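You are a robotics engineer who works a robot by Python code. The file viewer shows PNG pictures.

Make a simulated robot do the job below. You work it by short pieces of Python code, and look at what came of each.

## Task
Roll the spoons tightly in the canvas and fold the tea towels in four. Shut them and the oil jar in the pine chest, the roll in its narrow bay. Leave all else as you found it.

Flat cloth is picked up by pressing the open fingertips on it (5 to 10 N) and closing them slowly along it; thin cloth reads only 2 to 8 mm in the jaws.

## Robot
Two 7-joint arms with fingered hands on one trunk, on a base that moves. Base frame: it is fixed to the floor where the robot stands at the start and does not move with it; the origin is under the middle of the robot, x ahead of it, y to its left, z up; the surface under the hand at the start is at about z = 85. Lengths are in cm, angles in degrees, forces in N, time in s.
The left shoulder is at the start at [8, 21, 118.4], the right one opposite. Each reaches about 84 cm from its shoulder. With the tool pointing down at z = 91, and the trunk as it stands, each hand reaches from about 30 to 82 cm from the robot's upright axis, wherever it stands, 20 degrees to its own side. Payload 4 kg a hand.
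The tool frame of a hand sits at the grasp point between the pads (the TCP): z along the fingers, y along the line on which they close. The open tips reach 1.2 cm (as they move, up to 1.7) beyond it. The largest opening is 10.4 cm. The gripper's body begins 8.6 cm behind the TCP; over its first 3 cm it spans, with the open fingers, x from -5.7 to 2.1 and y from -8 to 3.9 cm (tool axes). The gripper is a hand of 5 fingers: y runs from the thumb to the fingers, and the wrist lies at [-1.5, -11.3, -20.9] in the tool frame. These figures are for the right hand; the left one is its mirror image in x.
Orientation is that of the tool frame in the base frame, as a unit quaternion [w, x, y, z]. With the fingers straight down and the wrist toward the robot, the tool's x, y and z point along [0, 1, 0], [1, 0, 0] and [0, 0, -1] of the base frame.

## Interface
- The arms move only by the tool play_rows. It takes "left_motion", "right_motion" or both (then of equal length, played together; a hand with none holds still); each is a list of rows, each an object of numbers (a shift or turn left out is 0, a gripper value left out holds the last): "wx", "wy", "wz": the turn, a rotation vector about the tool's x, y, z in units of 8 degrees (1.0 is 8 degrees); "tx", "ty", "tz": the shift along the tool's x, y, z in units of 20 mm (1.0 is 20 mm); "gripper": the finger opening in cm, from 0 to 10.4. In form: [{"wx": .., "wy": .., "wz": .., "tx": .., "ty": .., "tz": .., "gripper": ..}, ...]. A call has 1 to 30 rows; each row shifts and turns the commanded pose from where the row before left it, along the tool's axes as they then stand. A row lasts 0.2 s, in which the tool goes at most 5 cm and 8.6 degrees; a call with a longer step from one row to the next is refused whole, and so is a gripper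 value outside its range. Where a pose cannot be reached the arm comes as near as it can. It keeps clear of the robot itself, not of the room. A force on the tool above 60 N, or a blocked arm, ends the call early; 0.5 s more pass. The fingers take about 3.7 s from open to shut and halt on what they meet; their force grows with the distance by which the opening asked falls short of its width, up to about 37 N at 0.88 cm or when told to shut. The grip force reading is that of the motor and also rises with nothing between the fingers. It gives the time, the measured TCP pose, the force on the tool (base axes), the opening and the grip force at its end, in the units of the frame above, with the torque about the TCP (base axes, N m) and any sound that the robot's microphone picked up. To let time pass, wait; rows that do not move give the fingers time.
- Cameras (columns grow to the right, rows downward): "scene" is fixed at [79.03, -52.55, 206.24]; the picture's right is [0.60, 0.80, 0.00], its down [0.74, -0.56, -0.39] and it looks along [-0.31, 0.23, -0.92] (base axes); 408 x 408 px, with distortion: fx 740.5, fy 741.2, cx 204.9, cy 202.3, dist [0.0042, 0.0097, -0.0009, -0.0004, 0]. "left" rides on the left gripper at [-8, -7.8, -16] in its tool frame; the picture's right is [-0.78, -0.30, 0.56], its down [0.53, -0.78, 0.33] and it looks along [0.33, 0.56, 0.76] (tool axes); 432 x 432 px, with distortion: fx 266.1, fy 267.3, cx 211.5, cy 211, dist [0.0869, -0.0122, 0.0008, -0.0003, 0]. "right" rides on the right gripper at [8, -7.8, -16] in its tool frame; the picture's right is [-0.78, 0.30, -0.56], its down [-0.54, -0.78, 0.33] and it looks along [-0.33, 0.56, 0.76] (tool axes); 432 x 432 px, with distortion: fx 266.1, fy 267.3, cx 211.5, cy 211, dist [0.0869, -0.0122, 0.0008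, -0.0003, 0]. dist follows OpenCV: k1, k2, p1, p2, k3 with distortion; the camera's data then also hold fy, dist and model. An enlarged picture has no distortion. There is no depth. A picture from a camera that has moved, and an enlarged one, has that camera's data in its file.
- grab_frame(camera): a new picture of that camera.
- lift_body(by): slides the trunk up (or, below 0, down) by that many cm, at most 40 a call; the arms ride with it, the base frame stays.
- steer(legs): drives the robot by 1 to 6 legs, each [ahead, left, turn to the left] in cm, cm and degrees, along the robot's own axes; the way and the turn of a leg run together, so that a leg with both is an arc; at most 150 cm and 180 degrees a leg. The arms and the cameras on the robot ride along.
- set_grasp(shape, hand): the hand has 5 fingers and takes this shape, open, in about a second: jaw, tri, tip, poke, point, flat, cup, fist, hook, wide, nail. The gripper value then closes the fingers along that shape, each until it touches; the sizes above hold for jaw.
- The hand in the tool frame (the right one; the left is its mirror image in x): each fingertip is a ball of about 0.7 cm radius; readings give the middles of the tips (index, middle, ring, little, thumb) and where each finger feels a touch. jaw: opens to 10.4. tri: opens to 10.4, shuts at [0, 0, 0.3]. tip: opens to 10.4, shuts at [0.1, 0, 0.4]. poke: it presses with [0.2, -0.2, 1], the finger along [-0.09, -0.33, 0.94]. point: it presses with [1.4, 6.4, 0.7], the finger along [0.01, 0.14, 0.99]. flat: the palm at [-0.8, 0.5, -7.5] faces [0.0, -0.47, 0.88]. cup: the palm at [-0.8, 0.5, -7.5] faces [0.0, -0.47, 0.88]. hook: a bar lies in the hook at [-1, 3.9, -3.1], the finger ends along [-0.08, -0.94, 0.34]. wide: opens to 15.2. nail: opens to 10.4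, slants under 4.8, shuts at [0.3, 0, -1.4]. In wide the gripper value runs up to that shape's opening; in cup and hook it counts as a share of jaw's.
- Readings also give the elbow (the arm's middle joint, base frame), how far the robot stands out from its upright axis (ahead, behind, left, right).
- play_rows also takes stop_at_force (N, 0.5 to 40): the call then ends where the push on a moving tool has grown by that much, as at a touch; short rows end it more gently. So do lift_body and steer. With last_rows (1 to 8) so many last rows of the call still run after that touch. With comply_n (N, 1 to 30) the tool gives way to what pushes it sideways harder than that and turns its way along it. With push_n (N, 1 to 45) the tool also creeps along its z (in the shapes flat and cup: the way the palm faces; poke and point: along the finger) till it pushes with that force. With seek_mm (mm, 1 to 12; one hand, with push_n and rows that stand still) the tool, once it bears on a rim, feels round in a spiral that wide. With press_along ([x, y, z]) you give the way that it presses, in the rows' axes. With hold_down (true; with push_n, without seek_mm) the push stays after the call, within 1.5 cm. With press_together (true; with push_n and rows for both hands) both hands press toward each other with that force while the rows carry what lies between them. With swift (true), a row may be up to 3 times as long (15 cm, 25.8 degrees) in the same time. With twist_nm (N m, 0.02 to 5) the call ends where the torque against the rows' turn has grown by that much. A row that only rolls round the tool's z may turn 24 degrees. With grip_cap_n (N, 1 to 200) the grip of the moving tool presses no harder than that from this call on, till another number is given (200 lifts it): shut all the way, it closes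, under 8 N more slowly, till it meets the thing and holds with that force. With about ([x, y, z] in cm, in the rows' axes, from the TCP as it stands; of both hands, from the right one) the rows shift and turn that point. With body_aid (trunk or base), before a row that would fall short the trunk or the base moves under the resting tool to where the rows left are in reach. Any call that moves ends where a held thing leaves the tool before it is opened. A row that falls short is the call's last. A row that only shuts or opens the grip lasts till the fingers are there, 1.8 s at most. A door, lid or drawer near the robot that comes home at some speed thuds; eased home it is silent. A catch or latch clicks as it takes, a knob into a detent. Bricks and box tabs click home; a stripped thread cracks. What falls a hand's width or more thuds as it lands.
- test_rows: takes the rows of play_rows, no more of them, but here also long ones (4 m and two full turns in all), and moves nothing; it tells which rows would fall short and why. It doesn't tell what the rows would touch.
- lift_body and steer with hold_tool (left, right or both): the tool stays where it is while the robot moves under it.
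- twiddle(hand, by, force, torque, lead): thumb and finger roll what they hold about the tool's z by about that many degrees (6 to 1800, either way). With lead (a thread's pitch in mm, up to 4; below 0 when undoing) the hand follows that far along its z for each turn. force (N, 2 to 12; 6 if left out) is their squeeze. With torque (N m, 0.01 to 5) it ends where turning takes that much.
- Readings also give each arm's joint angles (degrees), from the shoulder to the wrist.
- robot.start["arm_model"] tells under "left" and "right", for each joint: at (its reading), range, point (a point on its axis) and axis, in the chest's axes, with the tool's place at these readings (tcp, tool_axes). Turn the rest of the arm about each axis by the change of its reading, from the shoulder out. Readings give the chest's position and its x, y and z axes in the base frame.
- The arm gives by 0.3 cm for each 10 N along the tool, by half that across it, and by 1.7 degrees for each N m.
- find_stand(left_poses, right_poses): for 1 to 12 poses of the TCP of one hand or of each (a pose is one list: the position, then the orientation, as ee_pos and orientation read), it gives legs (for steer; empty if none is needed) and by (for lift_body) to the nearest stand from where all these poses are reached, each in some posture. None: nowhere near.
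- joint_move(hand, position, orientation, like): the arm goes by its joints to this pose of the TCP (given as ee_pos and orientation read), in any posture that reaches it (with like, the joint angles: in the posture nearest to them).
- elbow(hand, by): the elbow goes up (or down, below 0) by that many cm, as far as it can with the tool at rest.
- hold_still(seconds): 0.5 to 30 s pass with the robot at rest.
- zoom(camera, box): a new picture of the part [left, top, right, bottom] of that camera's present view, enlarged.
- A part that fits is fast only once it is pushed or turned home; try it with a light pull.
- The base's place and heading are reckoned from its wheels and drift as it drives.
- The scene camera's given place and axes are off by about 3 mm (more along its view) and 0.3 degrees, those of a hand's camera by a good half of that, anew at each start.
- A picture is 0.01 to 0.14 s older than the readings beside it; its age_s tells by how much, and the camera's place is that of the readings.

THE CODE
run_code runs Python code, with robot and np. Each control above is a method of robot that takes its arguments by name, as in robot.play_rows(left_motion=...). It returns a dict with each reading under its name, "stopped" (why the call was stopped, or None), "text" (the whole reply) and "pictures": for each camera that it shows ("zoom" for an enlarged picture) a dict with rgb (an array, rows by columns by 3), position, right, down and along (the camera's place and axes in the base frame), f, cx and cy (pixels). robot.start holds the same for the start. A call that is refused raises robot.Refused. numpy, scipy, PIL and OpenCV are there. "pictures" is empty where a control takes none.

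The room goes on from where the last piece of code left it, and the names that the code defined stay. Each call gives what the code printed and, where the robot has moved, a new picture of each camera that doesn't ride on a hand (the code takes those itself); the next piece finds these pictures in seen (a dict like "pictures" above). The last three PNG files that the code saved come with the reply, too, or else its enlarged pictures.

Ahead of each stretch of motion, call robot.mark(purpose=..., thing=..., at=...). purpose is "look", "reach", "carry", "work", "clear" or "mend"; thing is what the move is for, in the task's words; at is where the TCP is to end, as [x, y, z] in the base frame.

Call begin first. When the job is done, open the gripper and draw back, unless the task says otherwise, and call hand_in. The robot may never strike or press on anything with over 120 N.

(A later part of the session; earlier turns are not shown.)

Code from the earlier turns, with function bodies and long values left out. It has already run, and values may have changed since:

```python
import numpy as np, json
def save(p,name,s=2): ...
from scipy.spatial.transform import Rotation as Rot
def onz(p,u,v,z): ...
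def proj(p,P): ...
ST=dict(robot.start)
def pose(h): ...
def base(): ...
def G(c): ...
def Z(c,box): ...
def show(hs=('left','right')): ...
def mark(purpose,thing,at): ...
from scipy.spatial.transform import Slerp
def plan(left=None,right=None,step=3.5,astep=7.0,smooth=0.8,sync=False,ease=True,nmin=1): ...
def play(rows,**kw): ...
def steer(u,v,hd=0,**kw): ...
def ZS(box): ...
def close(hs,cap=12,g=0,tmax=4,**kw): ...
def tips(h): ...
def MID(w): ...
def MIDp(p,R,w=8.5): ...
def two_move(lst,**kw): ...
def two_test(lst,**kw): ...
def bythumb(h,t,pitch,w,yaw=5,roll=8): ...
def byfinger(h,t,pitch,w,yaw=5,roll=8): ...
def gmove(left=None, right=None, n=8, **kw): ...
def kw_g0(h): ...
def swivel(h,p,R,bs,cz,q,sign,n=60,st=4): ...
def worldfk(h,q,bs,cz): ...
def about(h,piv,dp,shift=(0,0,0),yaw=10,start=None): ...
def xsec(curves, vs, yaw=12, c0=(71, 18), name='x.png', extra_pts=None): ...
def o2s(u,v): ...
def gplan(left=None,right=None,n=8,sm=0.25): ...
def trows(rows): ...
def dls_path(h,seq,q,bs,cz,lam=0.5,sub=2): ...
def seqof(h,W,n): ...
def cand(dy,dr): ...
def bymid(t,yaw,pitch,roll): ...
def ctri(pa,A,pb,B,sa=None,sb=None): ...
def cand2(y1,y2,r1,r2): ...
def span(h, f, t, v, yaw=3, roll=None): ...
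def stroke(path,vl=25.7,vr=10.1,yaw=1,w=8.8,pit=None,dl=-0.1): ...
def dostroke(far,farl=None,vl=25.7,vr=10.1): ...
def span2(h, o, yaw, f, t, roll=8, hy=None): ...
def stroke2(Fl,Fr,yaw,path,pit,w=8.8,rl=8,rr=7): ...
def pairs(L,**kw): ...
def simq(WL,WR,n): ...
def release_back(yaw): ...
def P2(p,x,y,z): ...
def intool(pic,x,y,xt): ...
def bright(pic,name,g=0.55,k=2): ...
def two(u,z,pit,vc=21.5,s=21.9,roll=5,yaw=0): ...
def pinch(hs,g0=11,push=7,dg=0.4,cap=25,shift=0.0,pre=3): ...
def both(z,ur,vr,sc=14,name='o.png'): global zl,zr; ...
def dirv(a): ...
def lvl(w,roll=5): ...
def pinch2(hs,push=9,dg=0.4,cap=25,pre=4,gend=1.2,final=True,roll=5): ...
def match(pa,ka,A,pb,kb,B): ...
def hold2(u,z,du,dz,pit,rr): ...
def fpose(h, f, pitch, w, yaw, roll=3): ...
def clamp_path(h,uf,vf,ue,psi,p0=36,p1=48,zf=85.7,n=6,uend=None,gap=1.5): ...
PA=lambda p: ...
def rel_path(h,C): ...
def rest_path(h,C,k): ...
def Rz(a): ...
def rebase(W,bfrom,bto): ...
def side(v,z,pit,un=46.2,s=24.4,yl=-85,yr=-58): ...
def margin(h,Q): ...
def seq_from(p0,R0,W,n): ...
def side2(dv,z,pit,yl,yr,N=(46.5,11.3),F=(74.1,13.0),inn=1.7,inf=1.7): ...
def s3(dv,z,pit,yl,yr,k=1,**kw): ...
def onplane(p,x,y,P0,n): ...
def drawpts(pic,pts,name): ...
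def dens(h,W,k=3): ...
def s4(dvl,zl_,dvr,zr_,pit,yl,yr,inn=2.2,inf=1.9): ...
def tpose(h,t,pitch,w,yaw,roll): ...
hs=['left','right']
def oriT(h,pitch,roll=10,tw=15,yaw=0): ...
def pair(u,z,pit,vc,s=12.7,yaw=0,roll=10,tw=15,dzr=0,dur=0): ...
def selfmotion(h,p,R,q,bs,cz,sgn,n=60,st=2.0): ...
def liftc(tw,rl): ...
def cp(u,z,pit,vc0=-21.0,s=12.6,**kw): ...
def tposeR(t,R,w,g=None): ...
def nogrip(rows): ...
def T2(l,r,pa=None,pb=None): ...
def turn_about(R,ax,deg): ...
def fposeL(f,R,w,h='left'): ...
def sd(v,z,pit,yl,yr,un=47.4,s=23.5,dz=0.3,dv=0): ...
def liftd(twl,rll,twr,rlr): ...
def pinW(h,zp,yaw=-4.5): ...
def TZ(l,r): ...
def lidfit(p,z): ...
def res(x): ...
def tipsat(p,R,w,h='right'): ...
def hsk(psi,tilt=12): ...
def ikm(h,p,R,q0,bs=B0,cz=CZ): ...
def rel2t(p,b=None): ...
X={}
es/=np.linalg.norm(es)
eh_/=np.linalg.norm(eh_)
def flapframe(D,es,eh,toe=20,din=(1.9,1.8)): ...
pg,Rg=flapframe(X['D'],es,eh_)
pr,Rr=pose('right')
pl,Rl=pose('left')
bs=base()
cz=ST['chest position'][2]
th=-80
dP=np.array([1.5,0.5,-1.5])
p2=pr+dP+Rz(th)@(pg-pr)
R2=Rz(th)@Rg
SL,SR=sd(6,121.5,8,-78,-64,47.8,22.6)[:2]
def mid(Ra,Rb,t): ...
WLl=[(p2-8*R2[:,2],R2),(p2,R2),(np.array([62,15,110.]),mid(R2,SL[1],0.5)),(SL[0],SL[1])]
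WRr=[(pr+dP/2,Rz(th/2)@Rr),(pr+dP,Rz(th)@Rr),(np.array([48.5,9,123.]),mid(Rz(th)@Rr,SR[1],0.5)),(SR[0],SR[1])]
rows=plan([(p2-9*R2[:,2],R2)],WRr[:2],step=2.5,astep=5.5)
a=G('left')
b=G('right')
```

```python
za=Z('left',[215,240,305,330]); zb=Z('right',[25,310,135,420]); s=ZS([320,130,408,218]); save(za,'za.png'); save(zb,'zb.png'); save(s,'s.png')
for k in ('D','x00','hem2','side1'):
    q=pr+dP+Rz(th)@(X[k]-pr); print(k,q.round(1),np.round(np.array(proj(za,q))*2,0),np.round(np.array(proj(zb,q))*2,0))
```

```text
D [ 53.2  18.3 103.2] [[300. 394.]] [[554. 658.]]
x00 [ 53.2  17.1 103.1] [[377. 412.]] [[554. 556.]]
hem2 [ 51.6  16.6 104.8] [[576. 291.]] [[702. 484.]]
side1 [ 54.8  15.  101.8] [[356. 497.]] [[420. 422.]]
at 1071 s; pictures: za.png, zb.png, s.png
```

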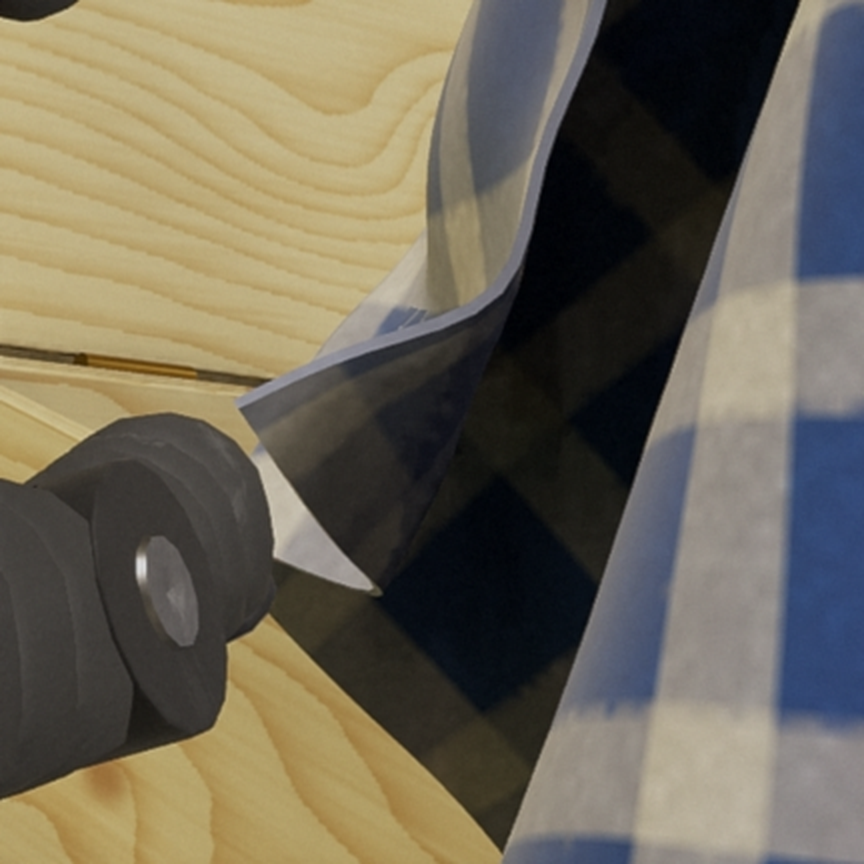

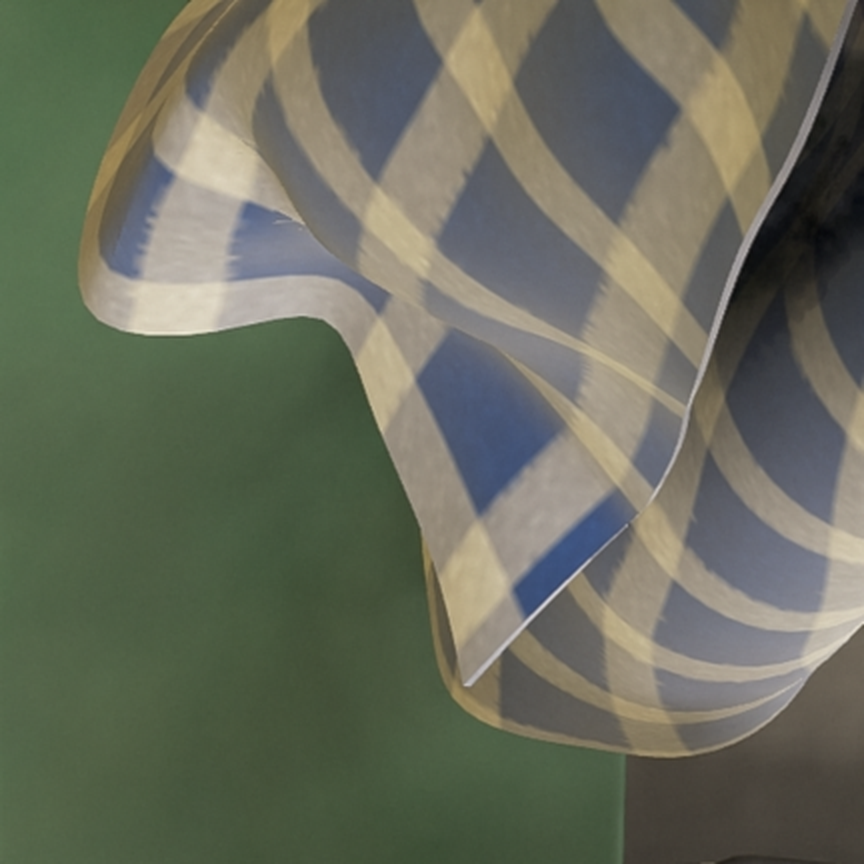

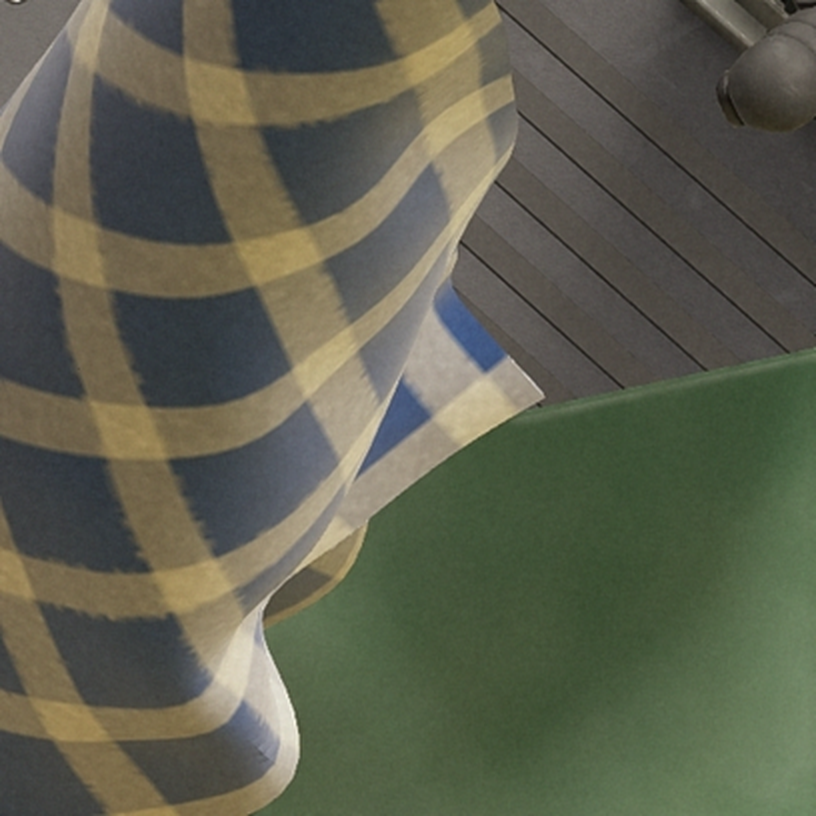

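```python
D=np.array(TZ((238,404),(467,686))[0]); print('D',TZ((238,404),(467,686)))
H2=TZ((478,302),(642,512)); SB=TZ((378,594),(322,318)); print(H2,SB)
es=Rz(th)@(X['side1']-X['D']); es2=np.array(SB[0])-D; es/=np.linalg.norm(es); es2/=np.linalg.norm(es2)
eh2=np.array(H2[0])-D; eh2/=np.linalg.norm(eh2); print(es.round(2),es2.round(2),eh2.round(2))
pg2,Rg2=flapframe(D,(es+es2)/np.linalg.norm(es+es2),eh2,toe=18,din=(1.9,1.9)); print(pg2.round(2),Rg2.round(2), np.degrees(Rot.from_matrix(Rg2@R2.T).magnitude()))
pre=pg2-3.2*Rg2[:,2]
rows=plan([(pre,Rg2)],None,step=1.8,astep=4)
if trows(rows): play(rows); show(['left'])
a=G('left'); b=G('right'); za=Z('left',[185,195,305,315]); zb=Z('right',[15,290,155,430]); s=ZS([320,130,408,218]); save(za,'za.png'); save(zb,'zb.png'); save(s,'s.png')
```

```text
D ([54.1, 18.3, 102.8], 0.16)
([52.4, 16.9, 104.4], 0.08) ([55.8, 13.2, 100.4], 0.2)
[ 0.41 -0.84 -0.36] [ 0.29 -0.87 -0.41] [-0.62 -0.51  0.59]
[ 53.58  15.69 103.18] [[ 0.7   0.7   0.14]
 [ 0.23 -0.03 -0.97]
 [-0.68  0.71 -0.18]] 4.153753228573035
  | left joints allow a turn about the tool's z of: [80.0, -70.0] / stops so far: 1, the hardest at 65 N
left p [ 53.05  18.83 103.73] ypr [ -3.   45.9 -74.7] F [-3.1  4.   0.9] w 3.27 gf 0.0 elb [ 27.  48. 122.] J [91.1, -34.7, -34.6, 59.2, 119.1, -75.5, -120.3]
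base [ 20.93  53.51 -61.92] chest z 145.97 t 1072.8 stopped None
at 1073 s; pictures: scene, za.png, zb.png, s.png
```

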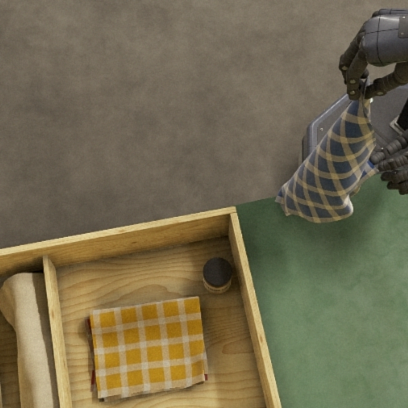

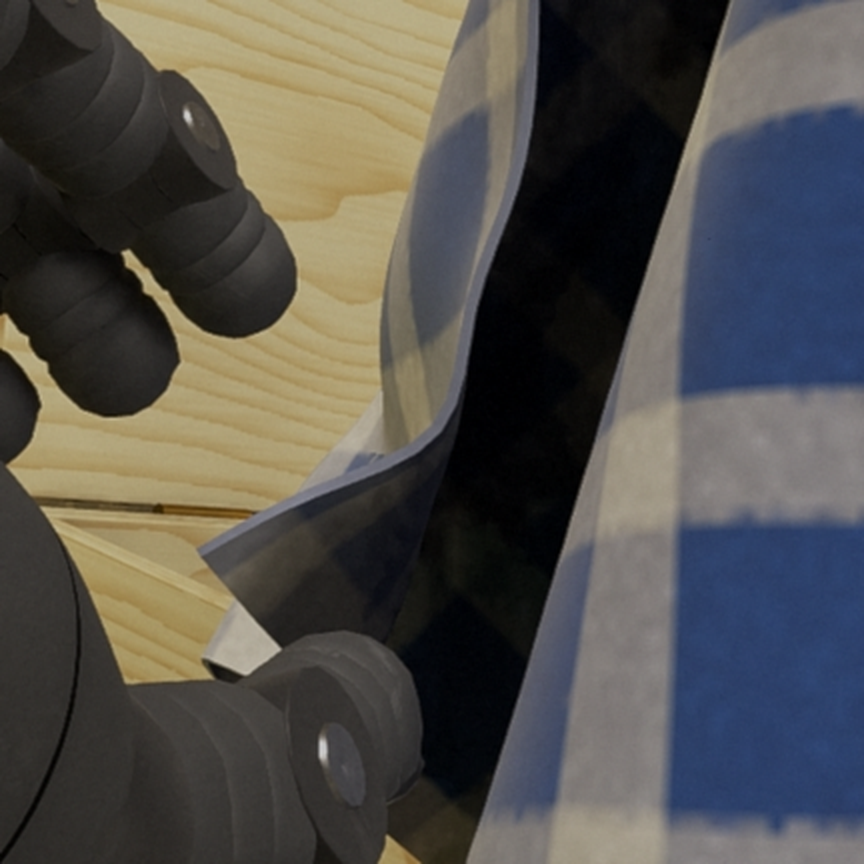

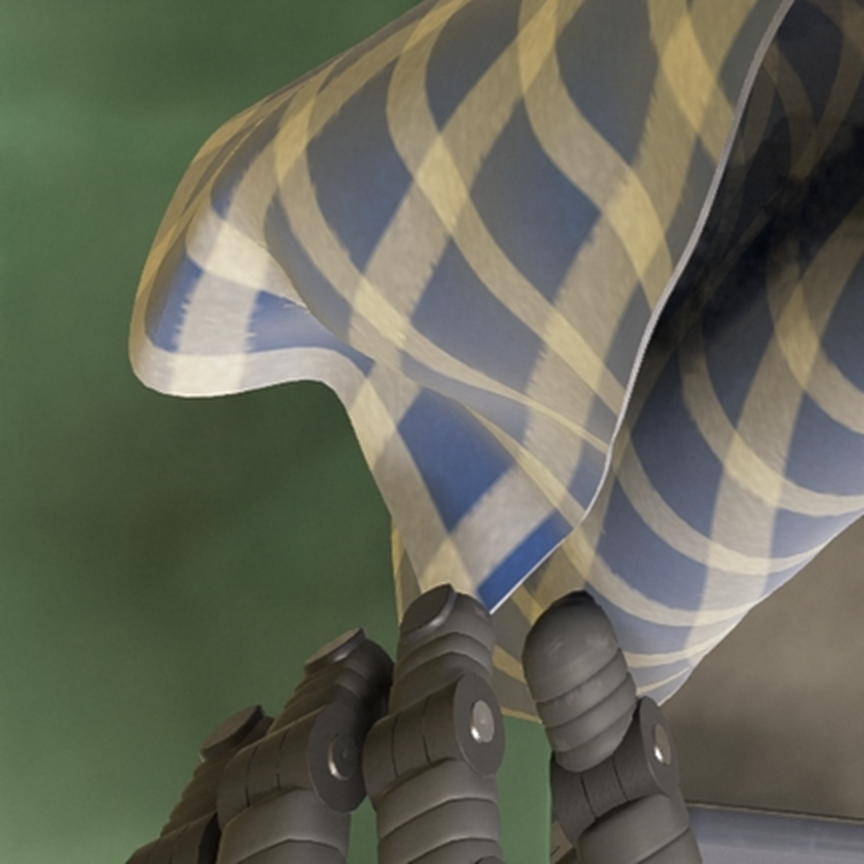

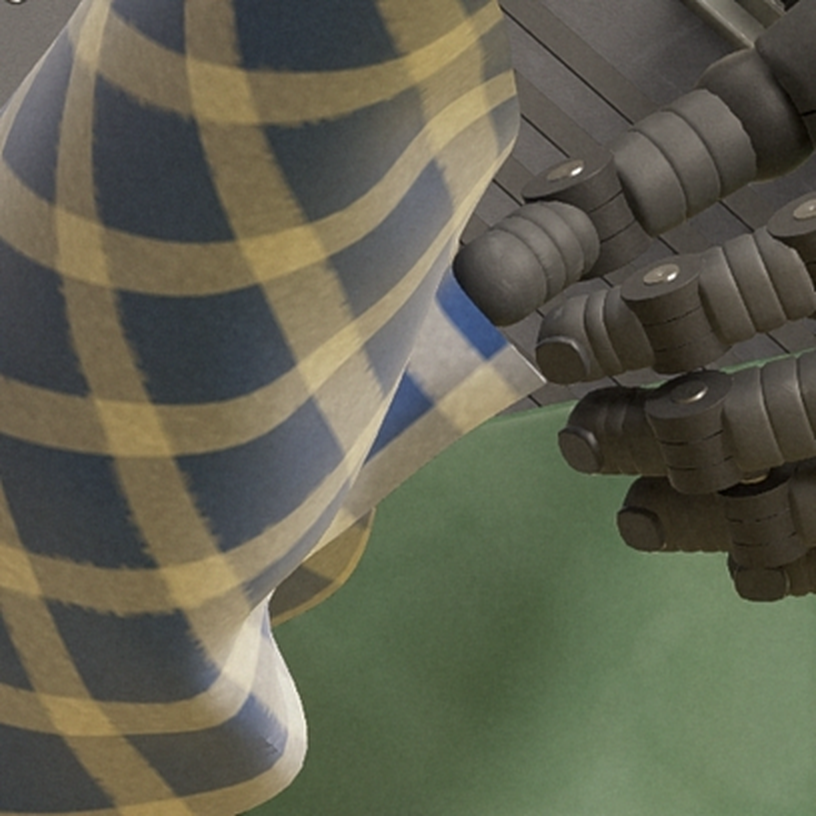

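```python
rows=gplan([(pg2-0.2*Rg2[:,2],Rg2,2.0)],None,n=4)
play(rows); show(['left'])
za=Z('left',[185,195,305,315]); zb=Z('right',[15,290,155,430]); s=ZS([320,130,408,218]); save(za,'za.png'); save(zb,'zb.png'); save(s,'s.png')
```

```text
| left joints allow a turn about the tool's z of: [70.0, -80.0] / stops so far: 1, the hardest at 65 N
left p [ 53.59  15.82 103.18] ypr [ -3.1  45.4 -74.5] F [-2.1  2.9  1.6] w 1.92 gf 0.2 elb [ 28.  49. 121.] J [93.5, -31.7, -44.4, 54.3, 125.6, -70.9, -125.0]
base [ 20.93  53.51 -61.92] chest z 145.96 t 1074.2 stopped None
at 1075 s; pictures: scene, za.png, zb.png, s.png
```

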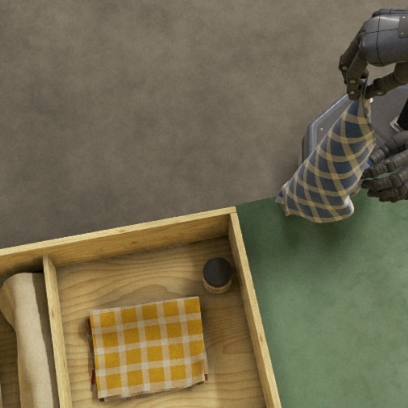

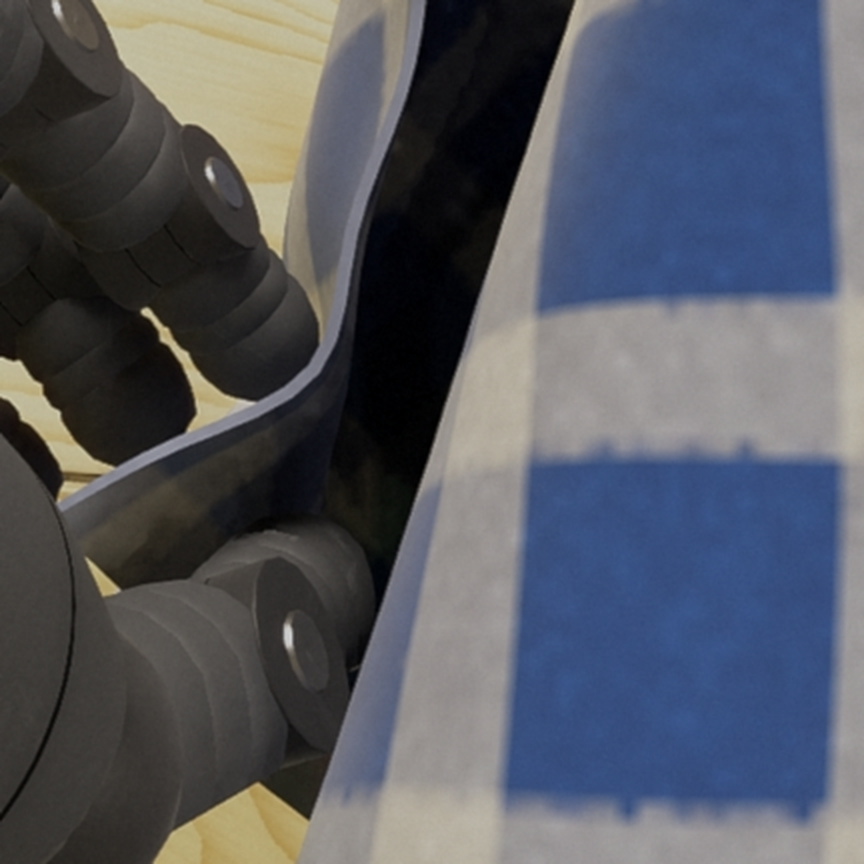

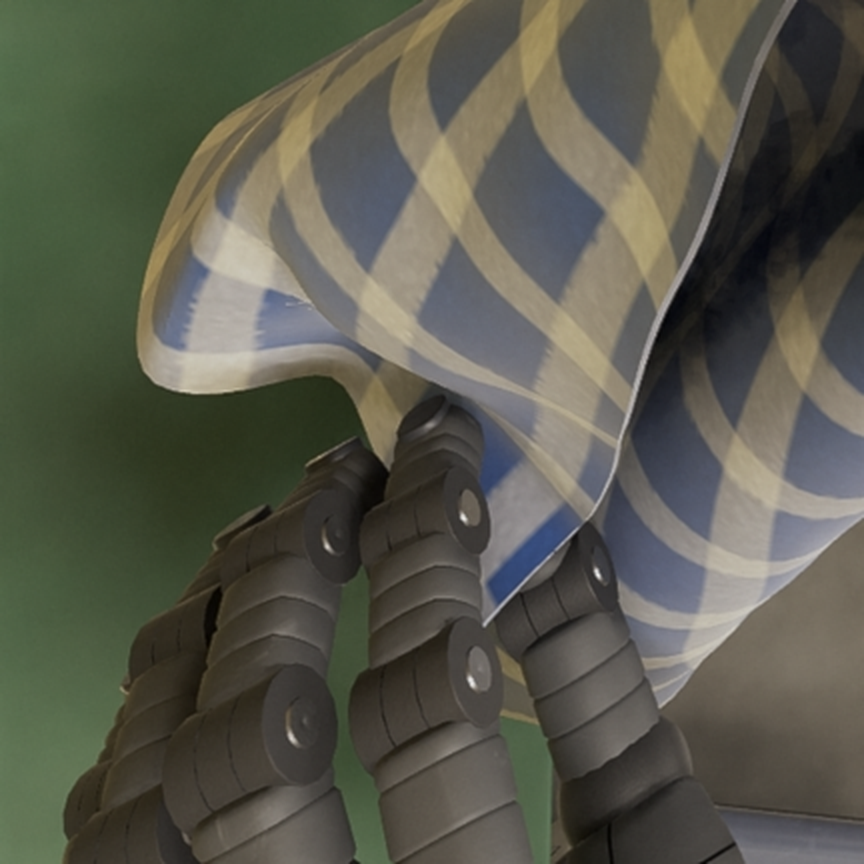

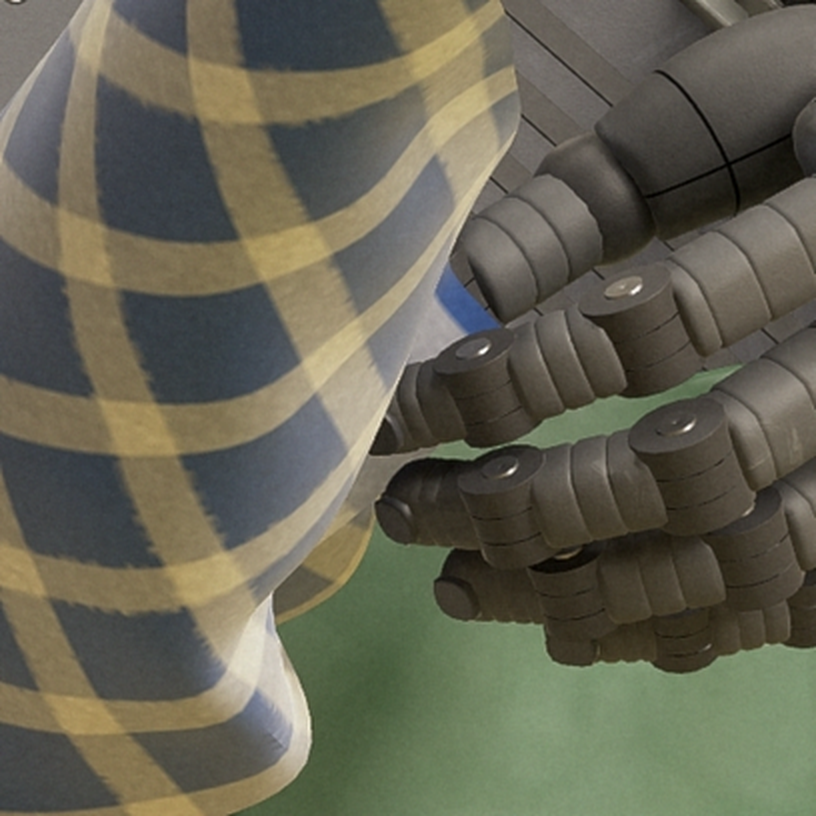

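```python
r=close('left',15,0,0); show(['left'])
za=Z('left',[185,195,305,315]); zb=Z('right',[15,290,155,430]); save(za,'za.png'); save(zb,'zb.png')
```

```text
| left joints allow a turn about the tool's z of: [70.0, -80.0] / stops so far: 1, the hardest at 65 N
left p [ 53.57  15.85 103.2 ] ypr [ -3.1  45.4 -74.5] F [-2.   3.   1.8] w 0.0 gf 14.8 elb [ 28.  49. 121.] J [93.6, -31.7, -44.4, 54.3, 125.5, -70.9, -125.0]
base [ 20.93  53.51 -61.92] chest z 145.96 t 1077.2 stopped None
at 1078 s; pictures: scene, za.png, zb.png
```

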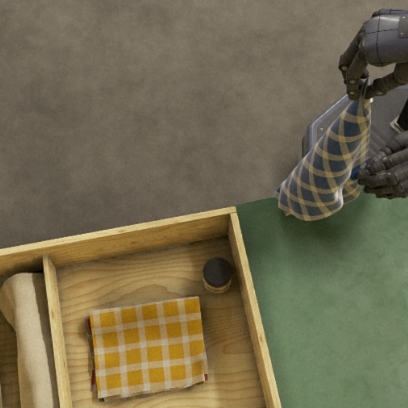

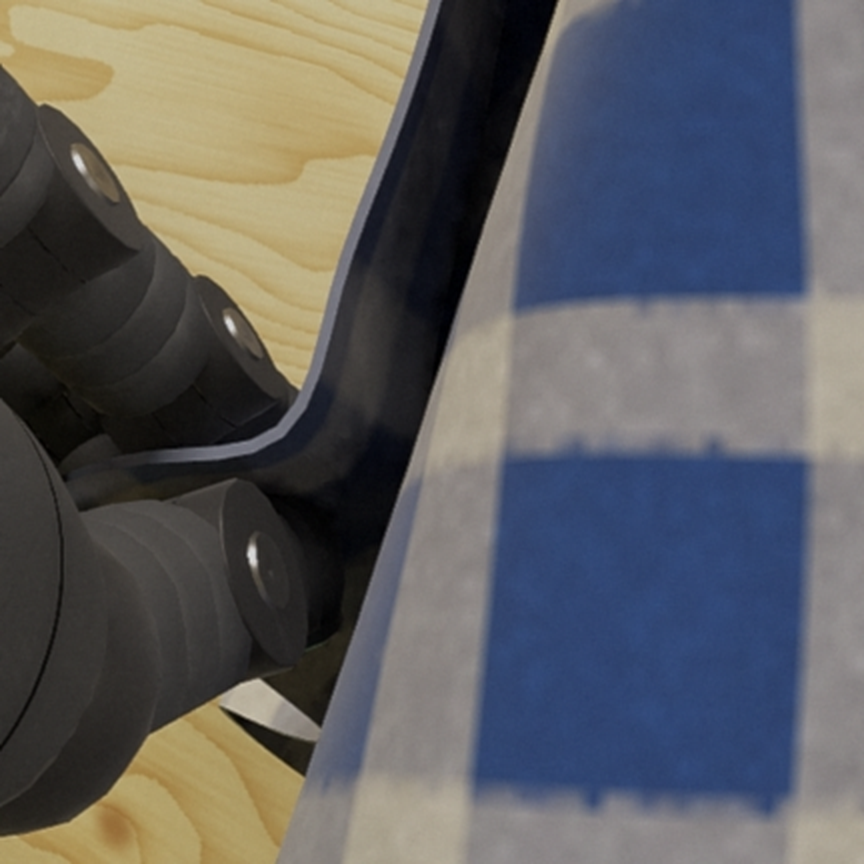

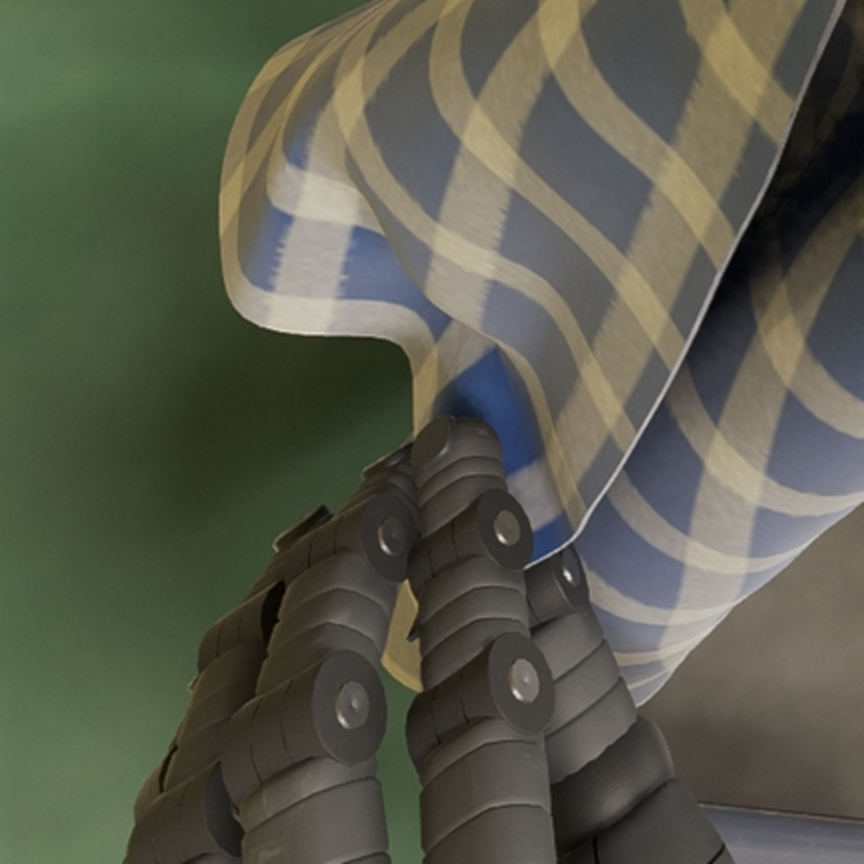

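```python
print(ST['left_fingertips'], ST.get('left_touch'))
b=G('right')
print('edge',onz(b,226/2,540/2,85).round(1),onz(b,208/2,855/2,85).round(1),'chest outer top',onz(b,203/2,480/2,96.2).round(1),onz(b,0,460/2,96.2).round(1))
pl,Rl=pose('left'); pr,Rr=pose('right')
SL,SR=sd(7,121.5,8,-78,-64,47.6,22.6)
WL=[(np.array([61.5,15,107.5]),mid(Rl,SL[1],0.3)),(np.array([67.5,11.5,114.5]),mid(Rl,SL[1],0.68)),SL]
WR=[(np.array([49.6,11,124.]),mid(Rr,SR[1],0.4)),(np.array([48.2,9,123.]),mid(Rr,SR[1],0.8)),SR]
rows=plan(WL,WR,sync=True,step=2.6,astep=6); print(len(rows['left_motion']),trows(rows))
print([np.linalg.norm(l[0]-r_[0]).round(1) for l,r_ in zip(WL,WR)])
```

```text
[[-0.22, 0.3, 0.43], [1.1, 0.01, 0.39], [2.76, -0.09, 0.2], [4.3, 0.27, -1.33], [0.23, -0.78, 0.35]] [None, None, [3.11, -0.03, 0.84], None, None]
edge [46.7 -2.3 85. ] [47.3 22.5 85. ] chest outer top [51.7 -3.2 96.2] [64.9 -3.7 96.2]
15 True
[np.float64(20.7), np.float64(21.2), np.float64(22.6)]
at 1078 s; pictures: scene
```

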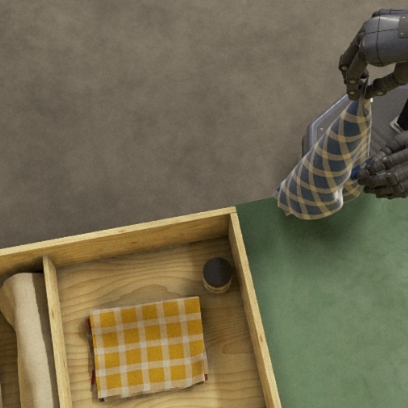

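```python
print(ST['right_fingertips'], ST.get('right_touch'))
mark('work','blue tea towel',SL[0])
r=play({k:v[:5] for k,v in rows.items()}); show(hs); print(ST['left_fingertips'])
a=G('left'); b=G('right'); save(a,'l.png'); save(b,'r.png')
```

```text
[[0.63, 0.88, 0.37], [-1.02, 0.53, 0.29], [-2.64, 0.28, -0.02], [-4.26, 0.51, -1.21], [-0.01, -0.57, 0.1]] [None, None, None, None, [0.41, -2.15, 1.17]]
  | left joints allow a turn about the tool's z of: [330.0, -20.0] / right joints allow a turn about the tool's z of: [110.0, -250.0] / stops so far: 1, the hardest at 65 N
left p [ 61.75  14.79 107.91] ypr [-36.3  42.7 -43.2] F [-2.2  2.2  2. ] w 0.0 gf 14.8 elb [ 32.  55. 118.] J [78.2, -19.3, -48.9, 84.6, 97.9, -37.2, -88.6]
right p [ 49.54  10.84 123.97] ypr [-94.8   9.2   5.3] F [-0.1  0.3  1.4] w 0.22 gf 14.7 elb [ 26.  35. 123.] J [-57.6, 45.1, 15.8, 82.9, -55.6, -99.1, 55.2]
base [ 20.93  53.51 -61.92] chest z 145.96 t 1080.5 stopped None
[[-0.19, 0.43, 0.35], [1.11, 0.14, 0.37], [2.76, -0.09, 0.2], [4.3, 0.27, -1.33], [0.26, -0.77, 0.38]]
at 1081 s; pictures: scene, l.png, r.png
```

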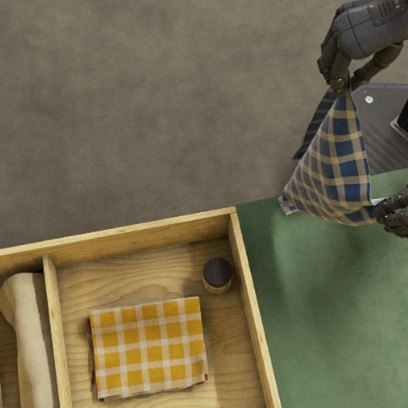

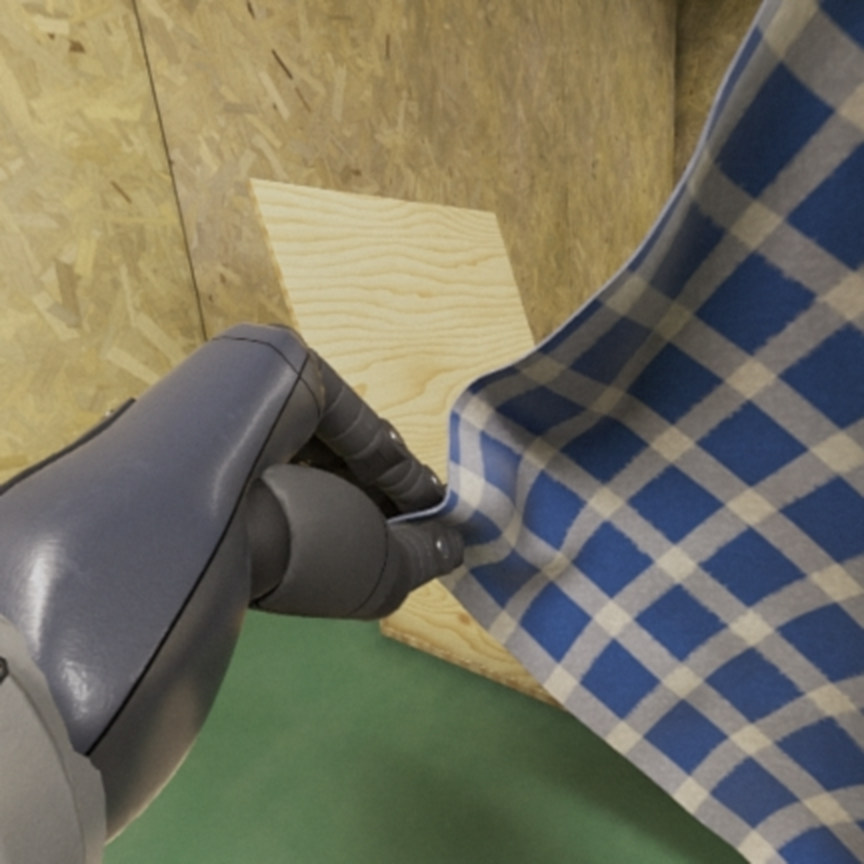

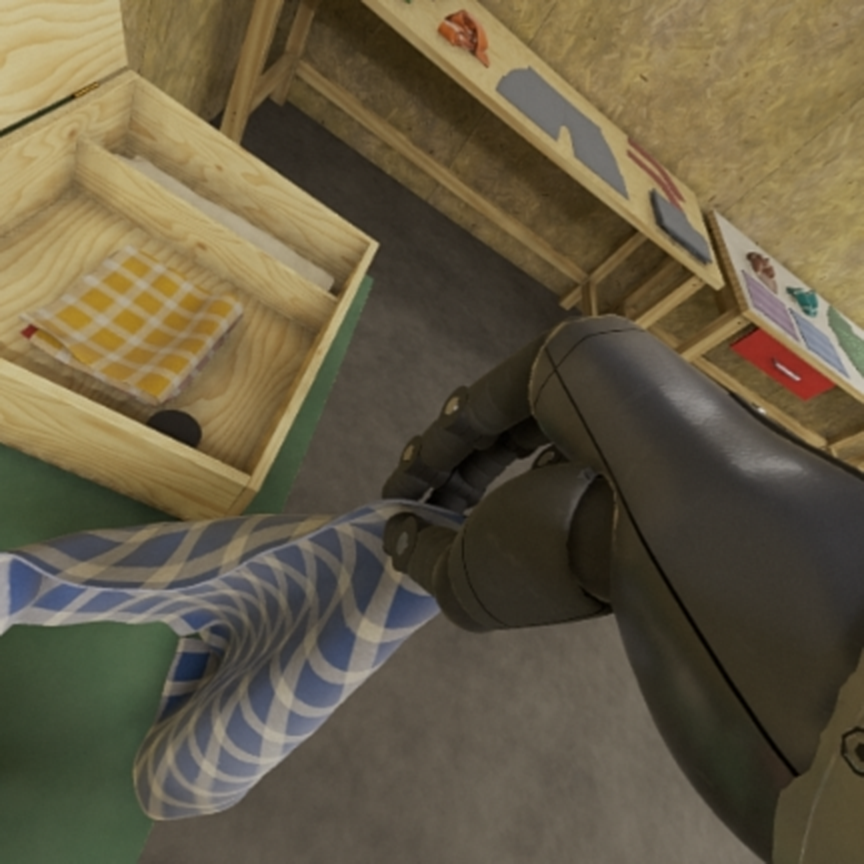

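```python
SL,SR=sd(7,121.5,8,-78,-64,47.9,22.8)
WL=[(np.array([67.5,11.5,114.5]),mid(Rl,SL[1],0.68)),SL]
WR=[(np.array([48.4,9,123.]),mid(Rr,SR[1],0.8)),SR]
rows=plan(WL,WR,sync=True,step=2.4,astep=6)
if trows(rows): r=play(rows); show(hs)
a=G('left'); b=G('right'); save(a,'l.png'); save(b,'r.png')
```

```text
| left joints allow a turn about the tool's z of: [80.0, -140.0] / right joints allow a turn about the tool's z of: [150.0, -210.0] / stops so far: 1, the hardest at 65 N
left p [ 70.7    7.01 121.52] ypr [-77.7   8.2  -6.2] F [-1.  -0.1  2.1] w 0.0 gf 15.2 elb [ 66.  49. 128.] J [40.5, 56.0, -52.3, 76.9, 50.5, -66.2, 1.1]
right p [ 47.86   6.98 121.74] ypr [-63.5   8.    5.8] F [0.1 1.3 0. ] w 0.21 gf 15.2 elb [ 22.  33. 120.] J [-47.3, 35.2, 20.4, 96.5, -26.2, -84.8, 20.5]
base [ 20.93  53.52 -61.92] chest z 145.97 t 1084.6 stopped None
at 1085 s; pictures: scene, l.png, r.png
```

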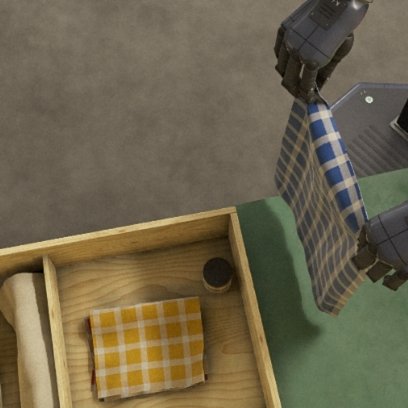

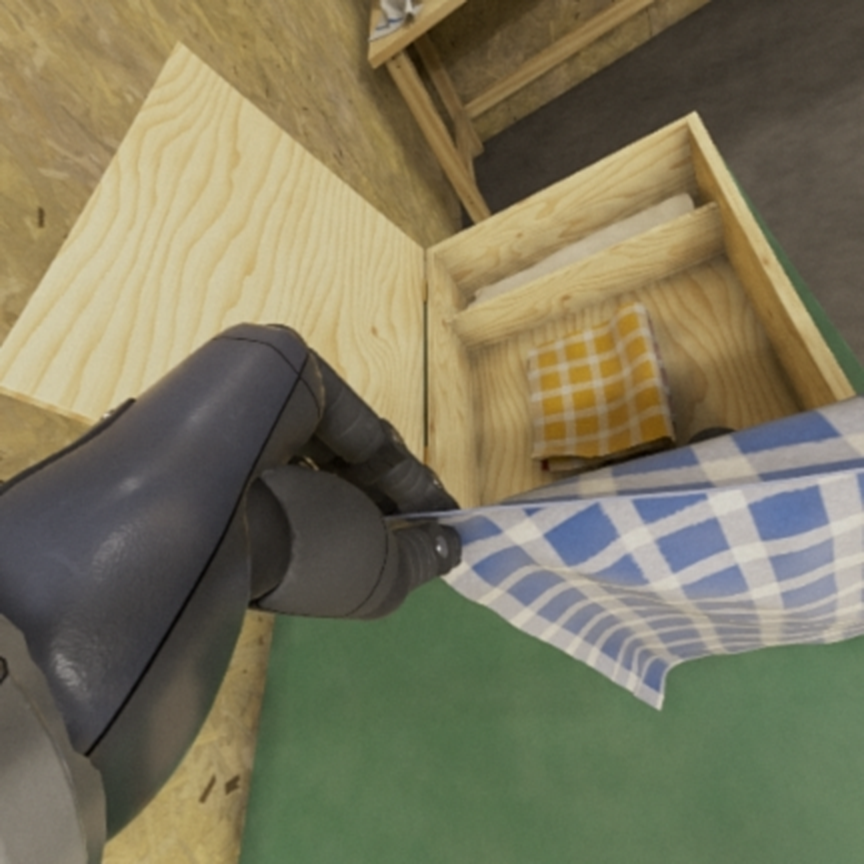

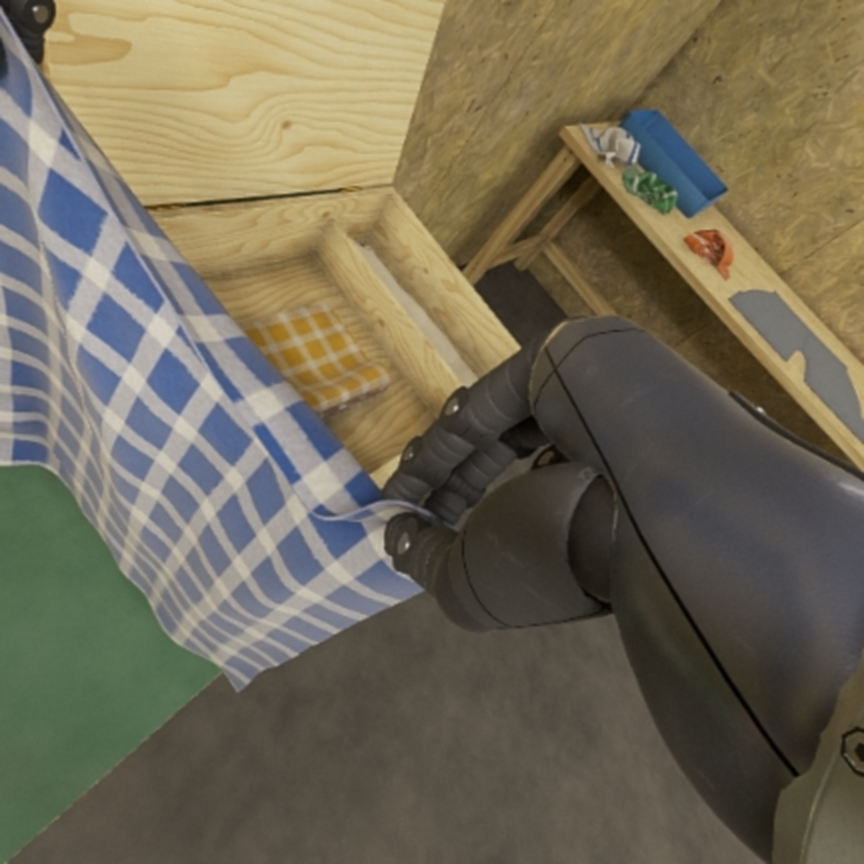

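```python
print('A',onz(b,238/2,692/2,87).round(1),'B',onz(a,660/2,710/2,87).round(1))
un=47.9; S=23.5
P=[sd(11,118.3,12,-78,-63,un,S),sd(18,114.5,12,-77,-61,un,S),sd(25.5,108.5,10,-76,-58,un,S),sd(33,100.5,8,-75,-56,un,S)]
simq([(p[0][0],p[0][1],0) for p in P],[(p[1][0],p[1][1],0) for p in P],12)
mark('work','blue tea towel',P[-1][0][0])
rows=plan([p[0] for p in P],[p[1] for p in P],sync=True,step=2.4,astep=5)
if trows(rows): r=play(rows); show(hs)
a=G('left'); b=G('right'); save(a,'l.png'); save(b,'r.png')
s=ZS([250,150,408,330]); save(s,'s.png')
```

```text
A [45.  5. 87.] B [70.5  8.7 87. ]
left
[[ 49.  47. -54.  83.  50. -62.  -6.]
 [ 64.  35. -58.  92.  49. -63. -15.]
 [ 82.  21. -62.  95.  48. -66. -31.]
 [102.   6. -63.  90.  46. -70. -57.]]
right
[[-53.  26.  19. 100. -29. -78.  29.]
 [-62.  17.  15. 102. -33. -77.  41.]
 [-70.   9.  10.  99. -36. -75.  56.]
 [-77.   7.   5.  87. -41. -71.  74.]]
  | left joints allow a turn about the tool's z of: [160.0, -60.0] / right joints allow a turn about the tool's z of: [130.0, -240.0] / stops so far: 1, the hardest at 65 N
left p [ 71.45  33.09 100.62] ypr [-75.2   7.9  -5.8] F [-1.3 -0.5  2.1] w 0.0 gf 15.2 elb [ 43.  58. 116.] J [90.6, 3.7, -48.4, 90.7, 43.8, -72.9, -59.2]
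right p [ 47.96  33.11 100.79] ypr [-56.2   8.2   6.2] F [-1.  -0.4 -0.1] w 0.21 gf 15.5 elb [  8.  37. 116.] J [-76.1, 6.3, 2.6, 87.0, -41.3, -72.0, 75.0]
base [ 20.93  53.52 -61.92] chest z 145.94 t 1088.8 stopped None
at 1089 s; pictures: scene, l.png, r.png, s.png
```

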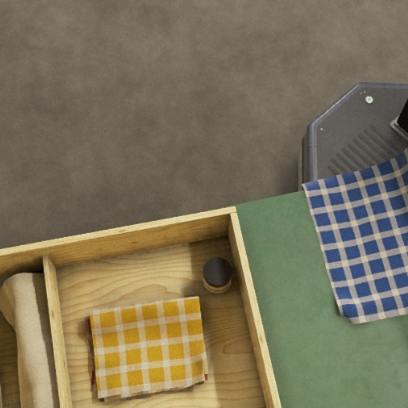

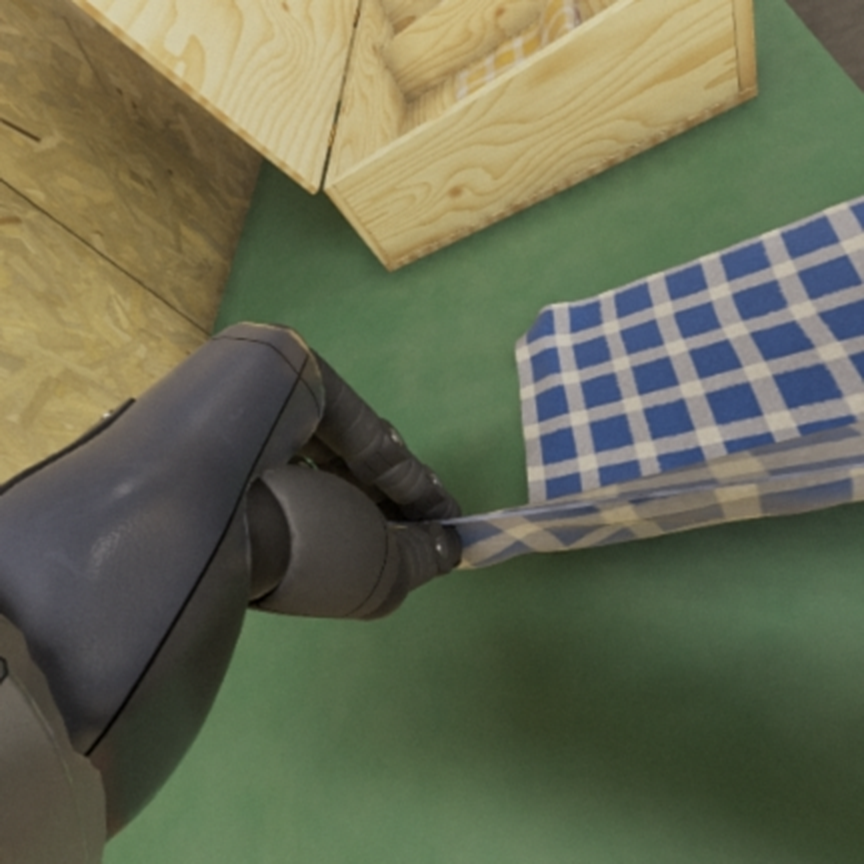

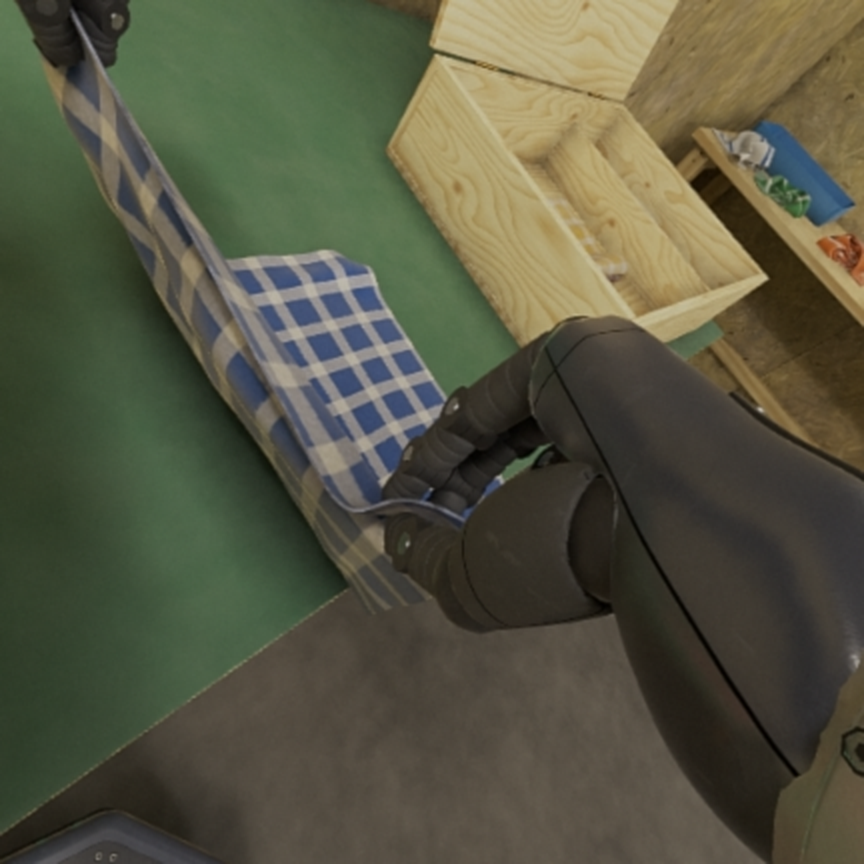

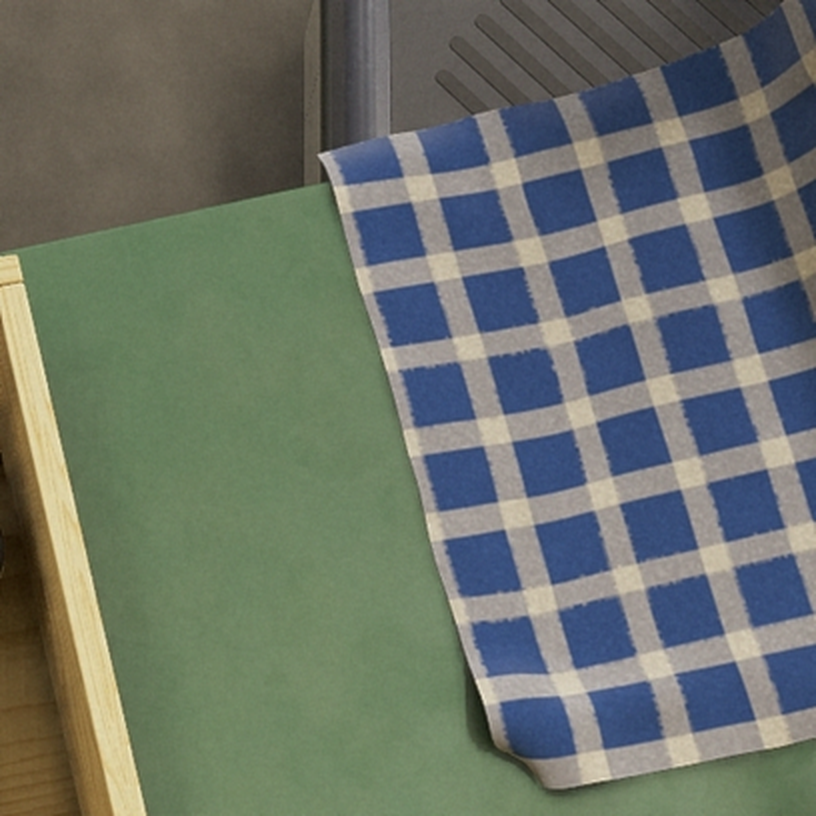

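```python
bs=base()
r=steer(bs[0],bs[1]+4.5,bs[2]); show(hs)
a=G('left'); b=G('right'); save(a,'l.png')
s=ZS([270,150,408,330]); save(s,'s.png')
both(85.3,(40,80),(2,40),18,'both.png')
```

```text
| stops so far: 1, the hardest at 65 N
left p [ 71.53  38.06 100.7 ] ypr [-75.2   8.1  -5.9] F [-1.5  0.3  0.7] w 0.0 gf 15.1 elb [ 43.  62. 116.] J [90.7, 3.7, -48.3, 90.8, 43.8, -73.0, -59.3]
right p [ 48.02  38.07 100.9 ] ypr [-56.    8.3   6.1] F [ 0.4 -0.4  0.8] w 0.21 gf 15.2 elb [  8.  41. 116.] J [-76.1, 6.4, 2.6, 87.0, -41.3, -72.1, 75.0]
base [ 20.9   57.74 -61.62] chest z 145.94 t 1090.7 stopped None
at 1091 s; pictures: scene, l.png, s.png, both.png
```

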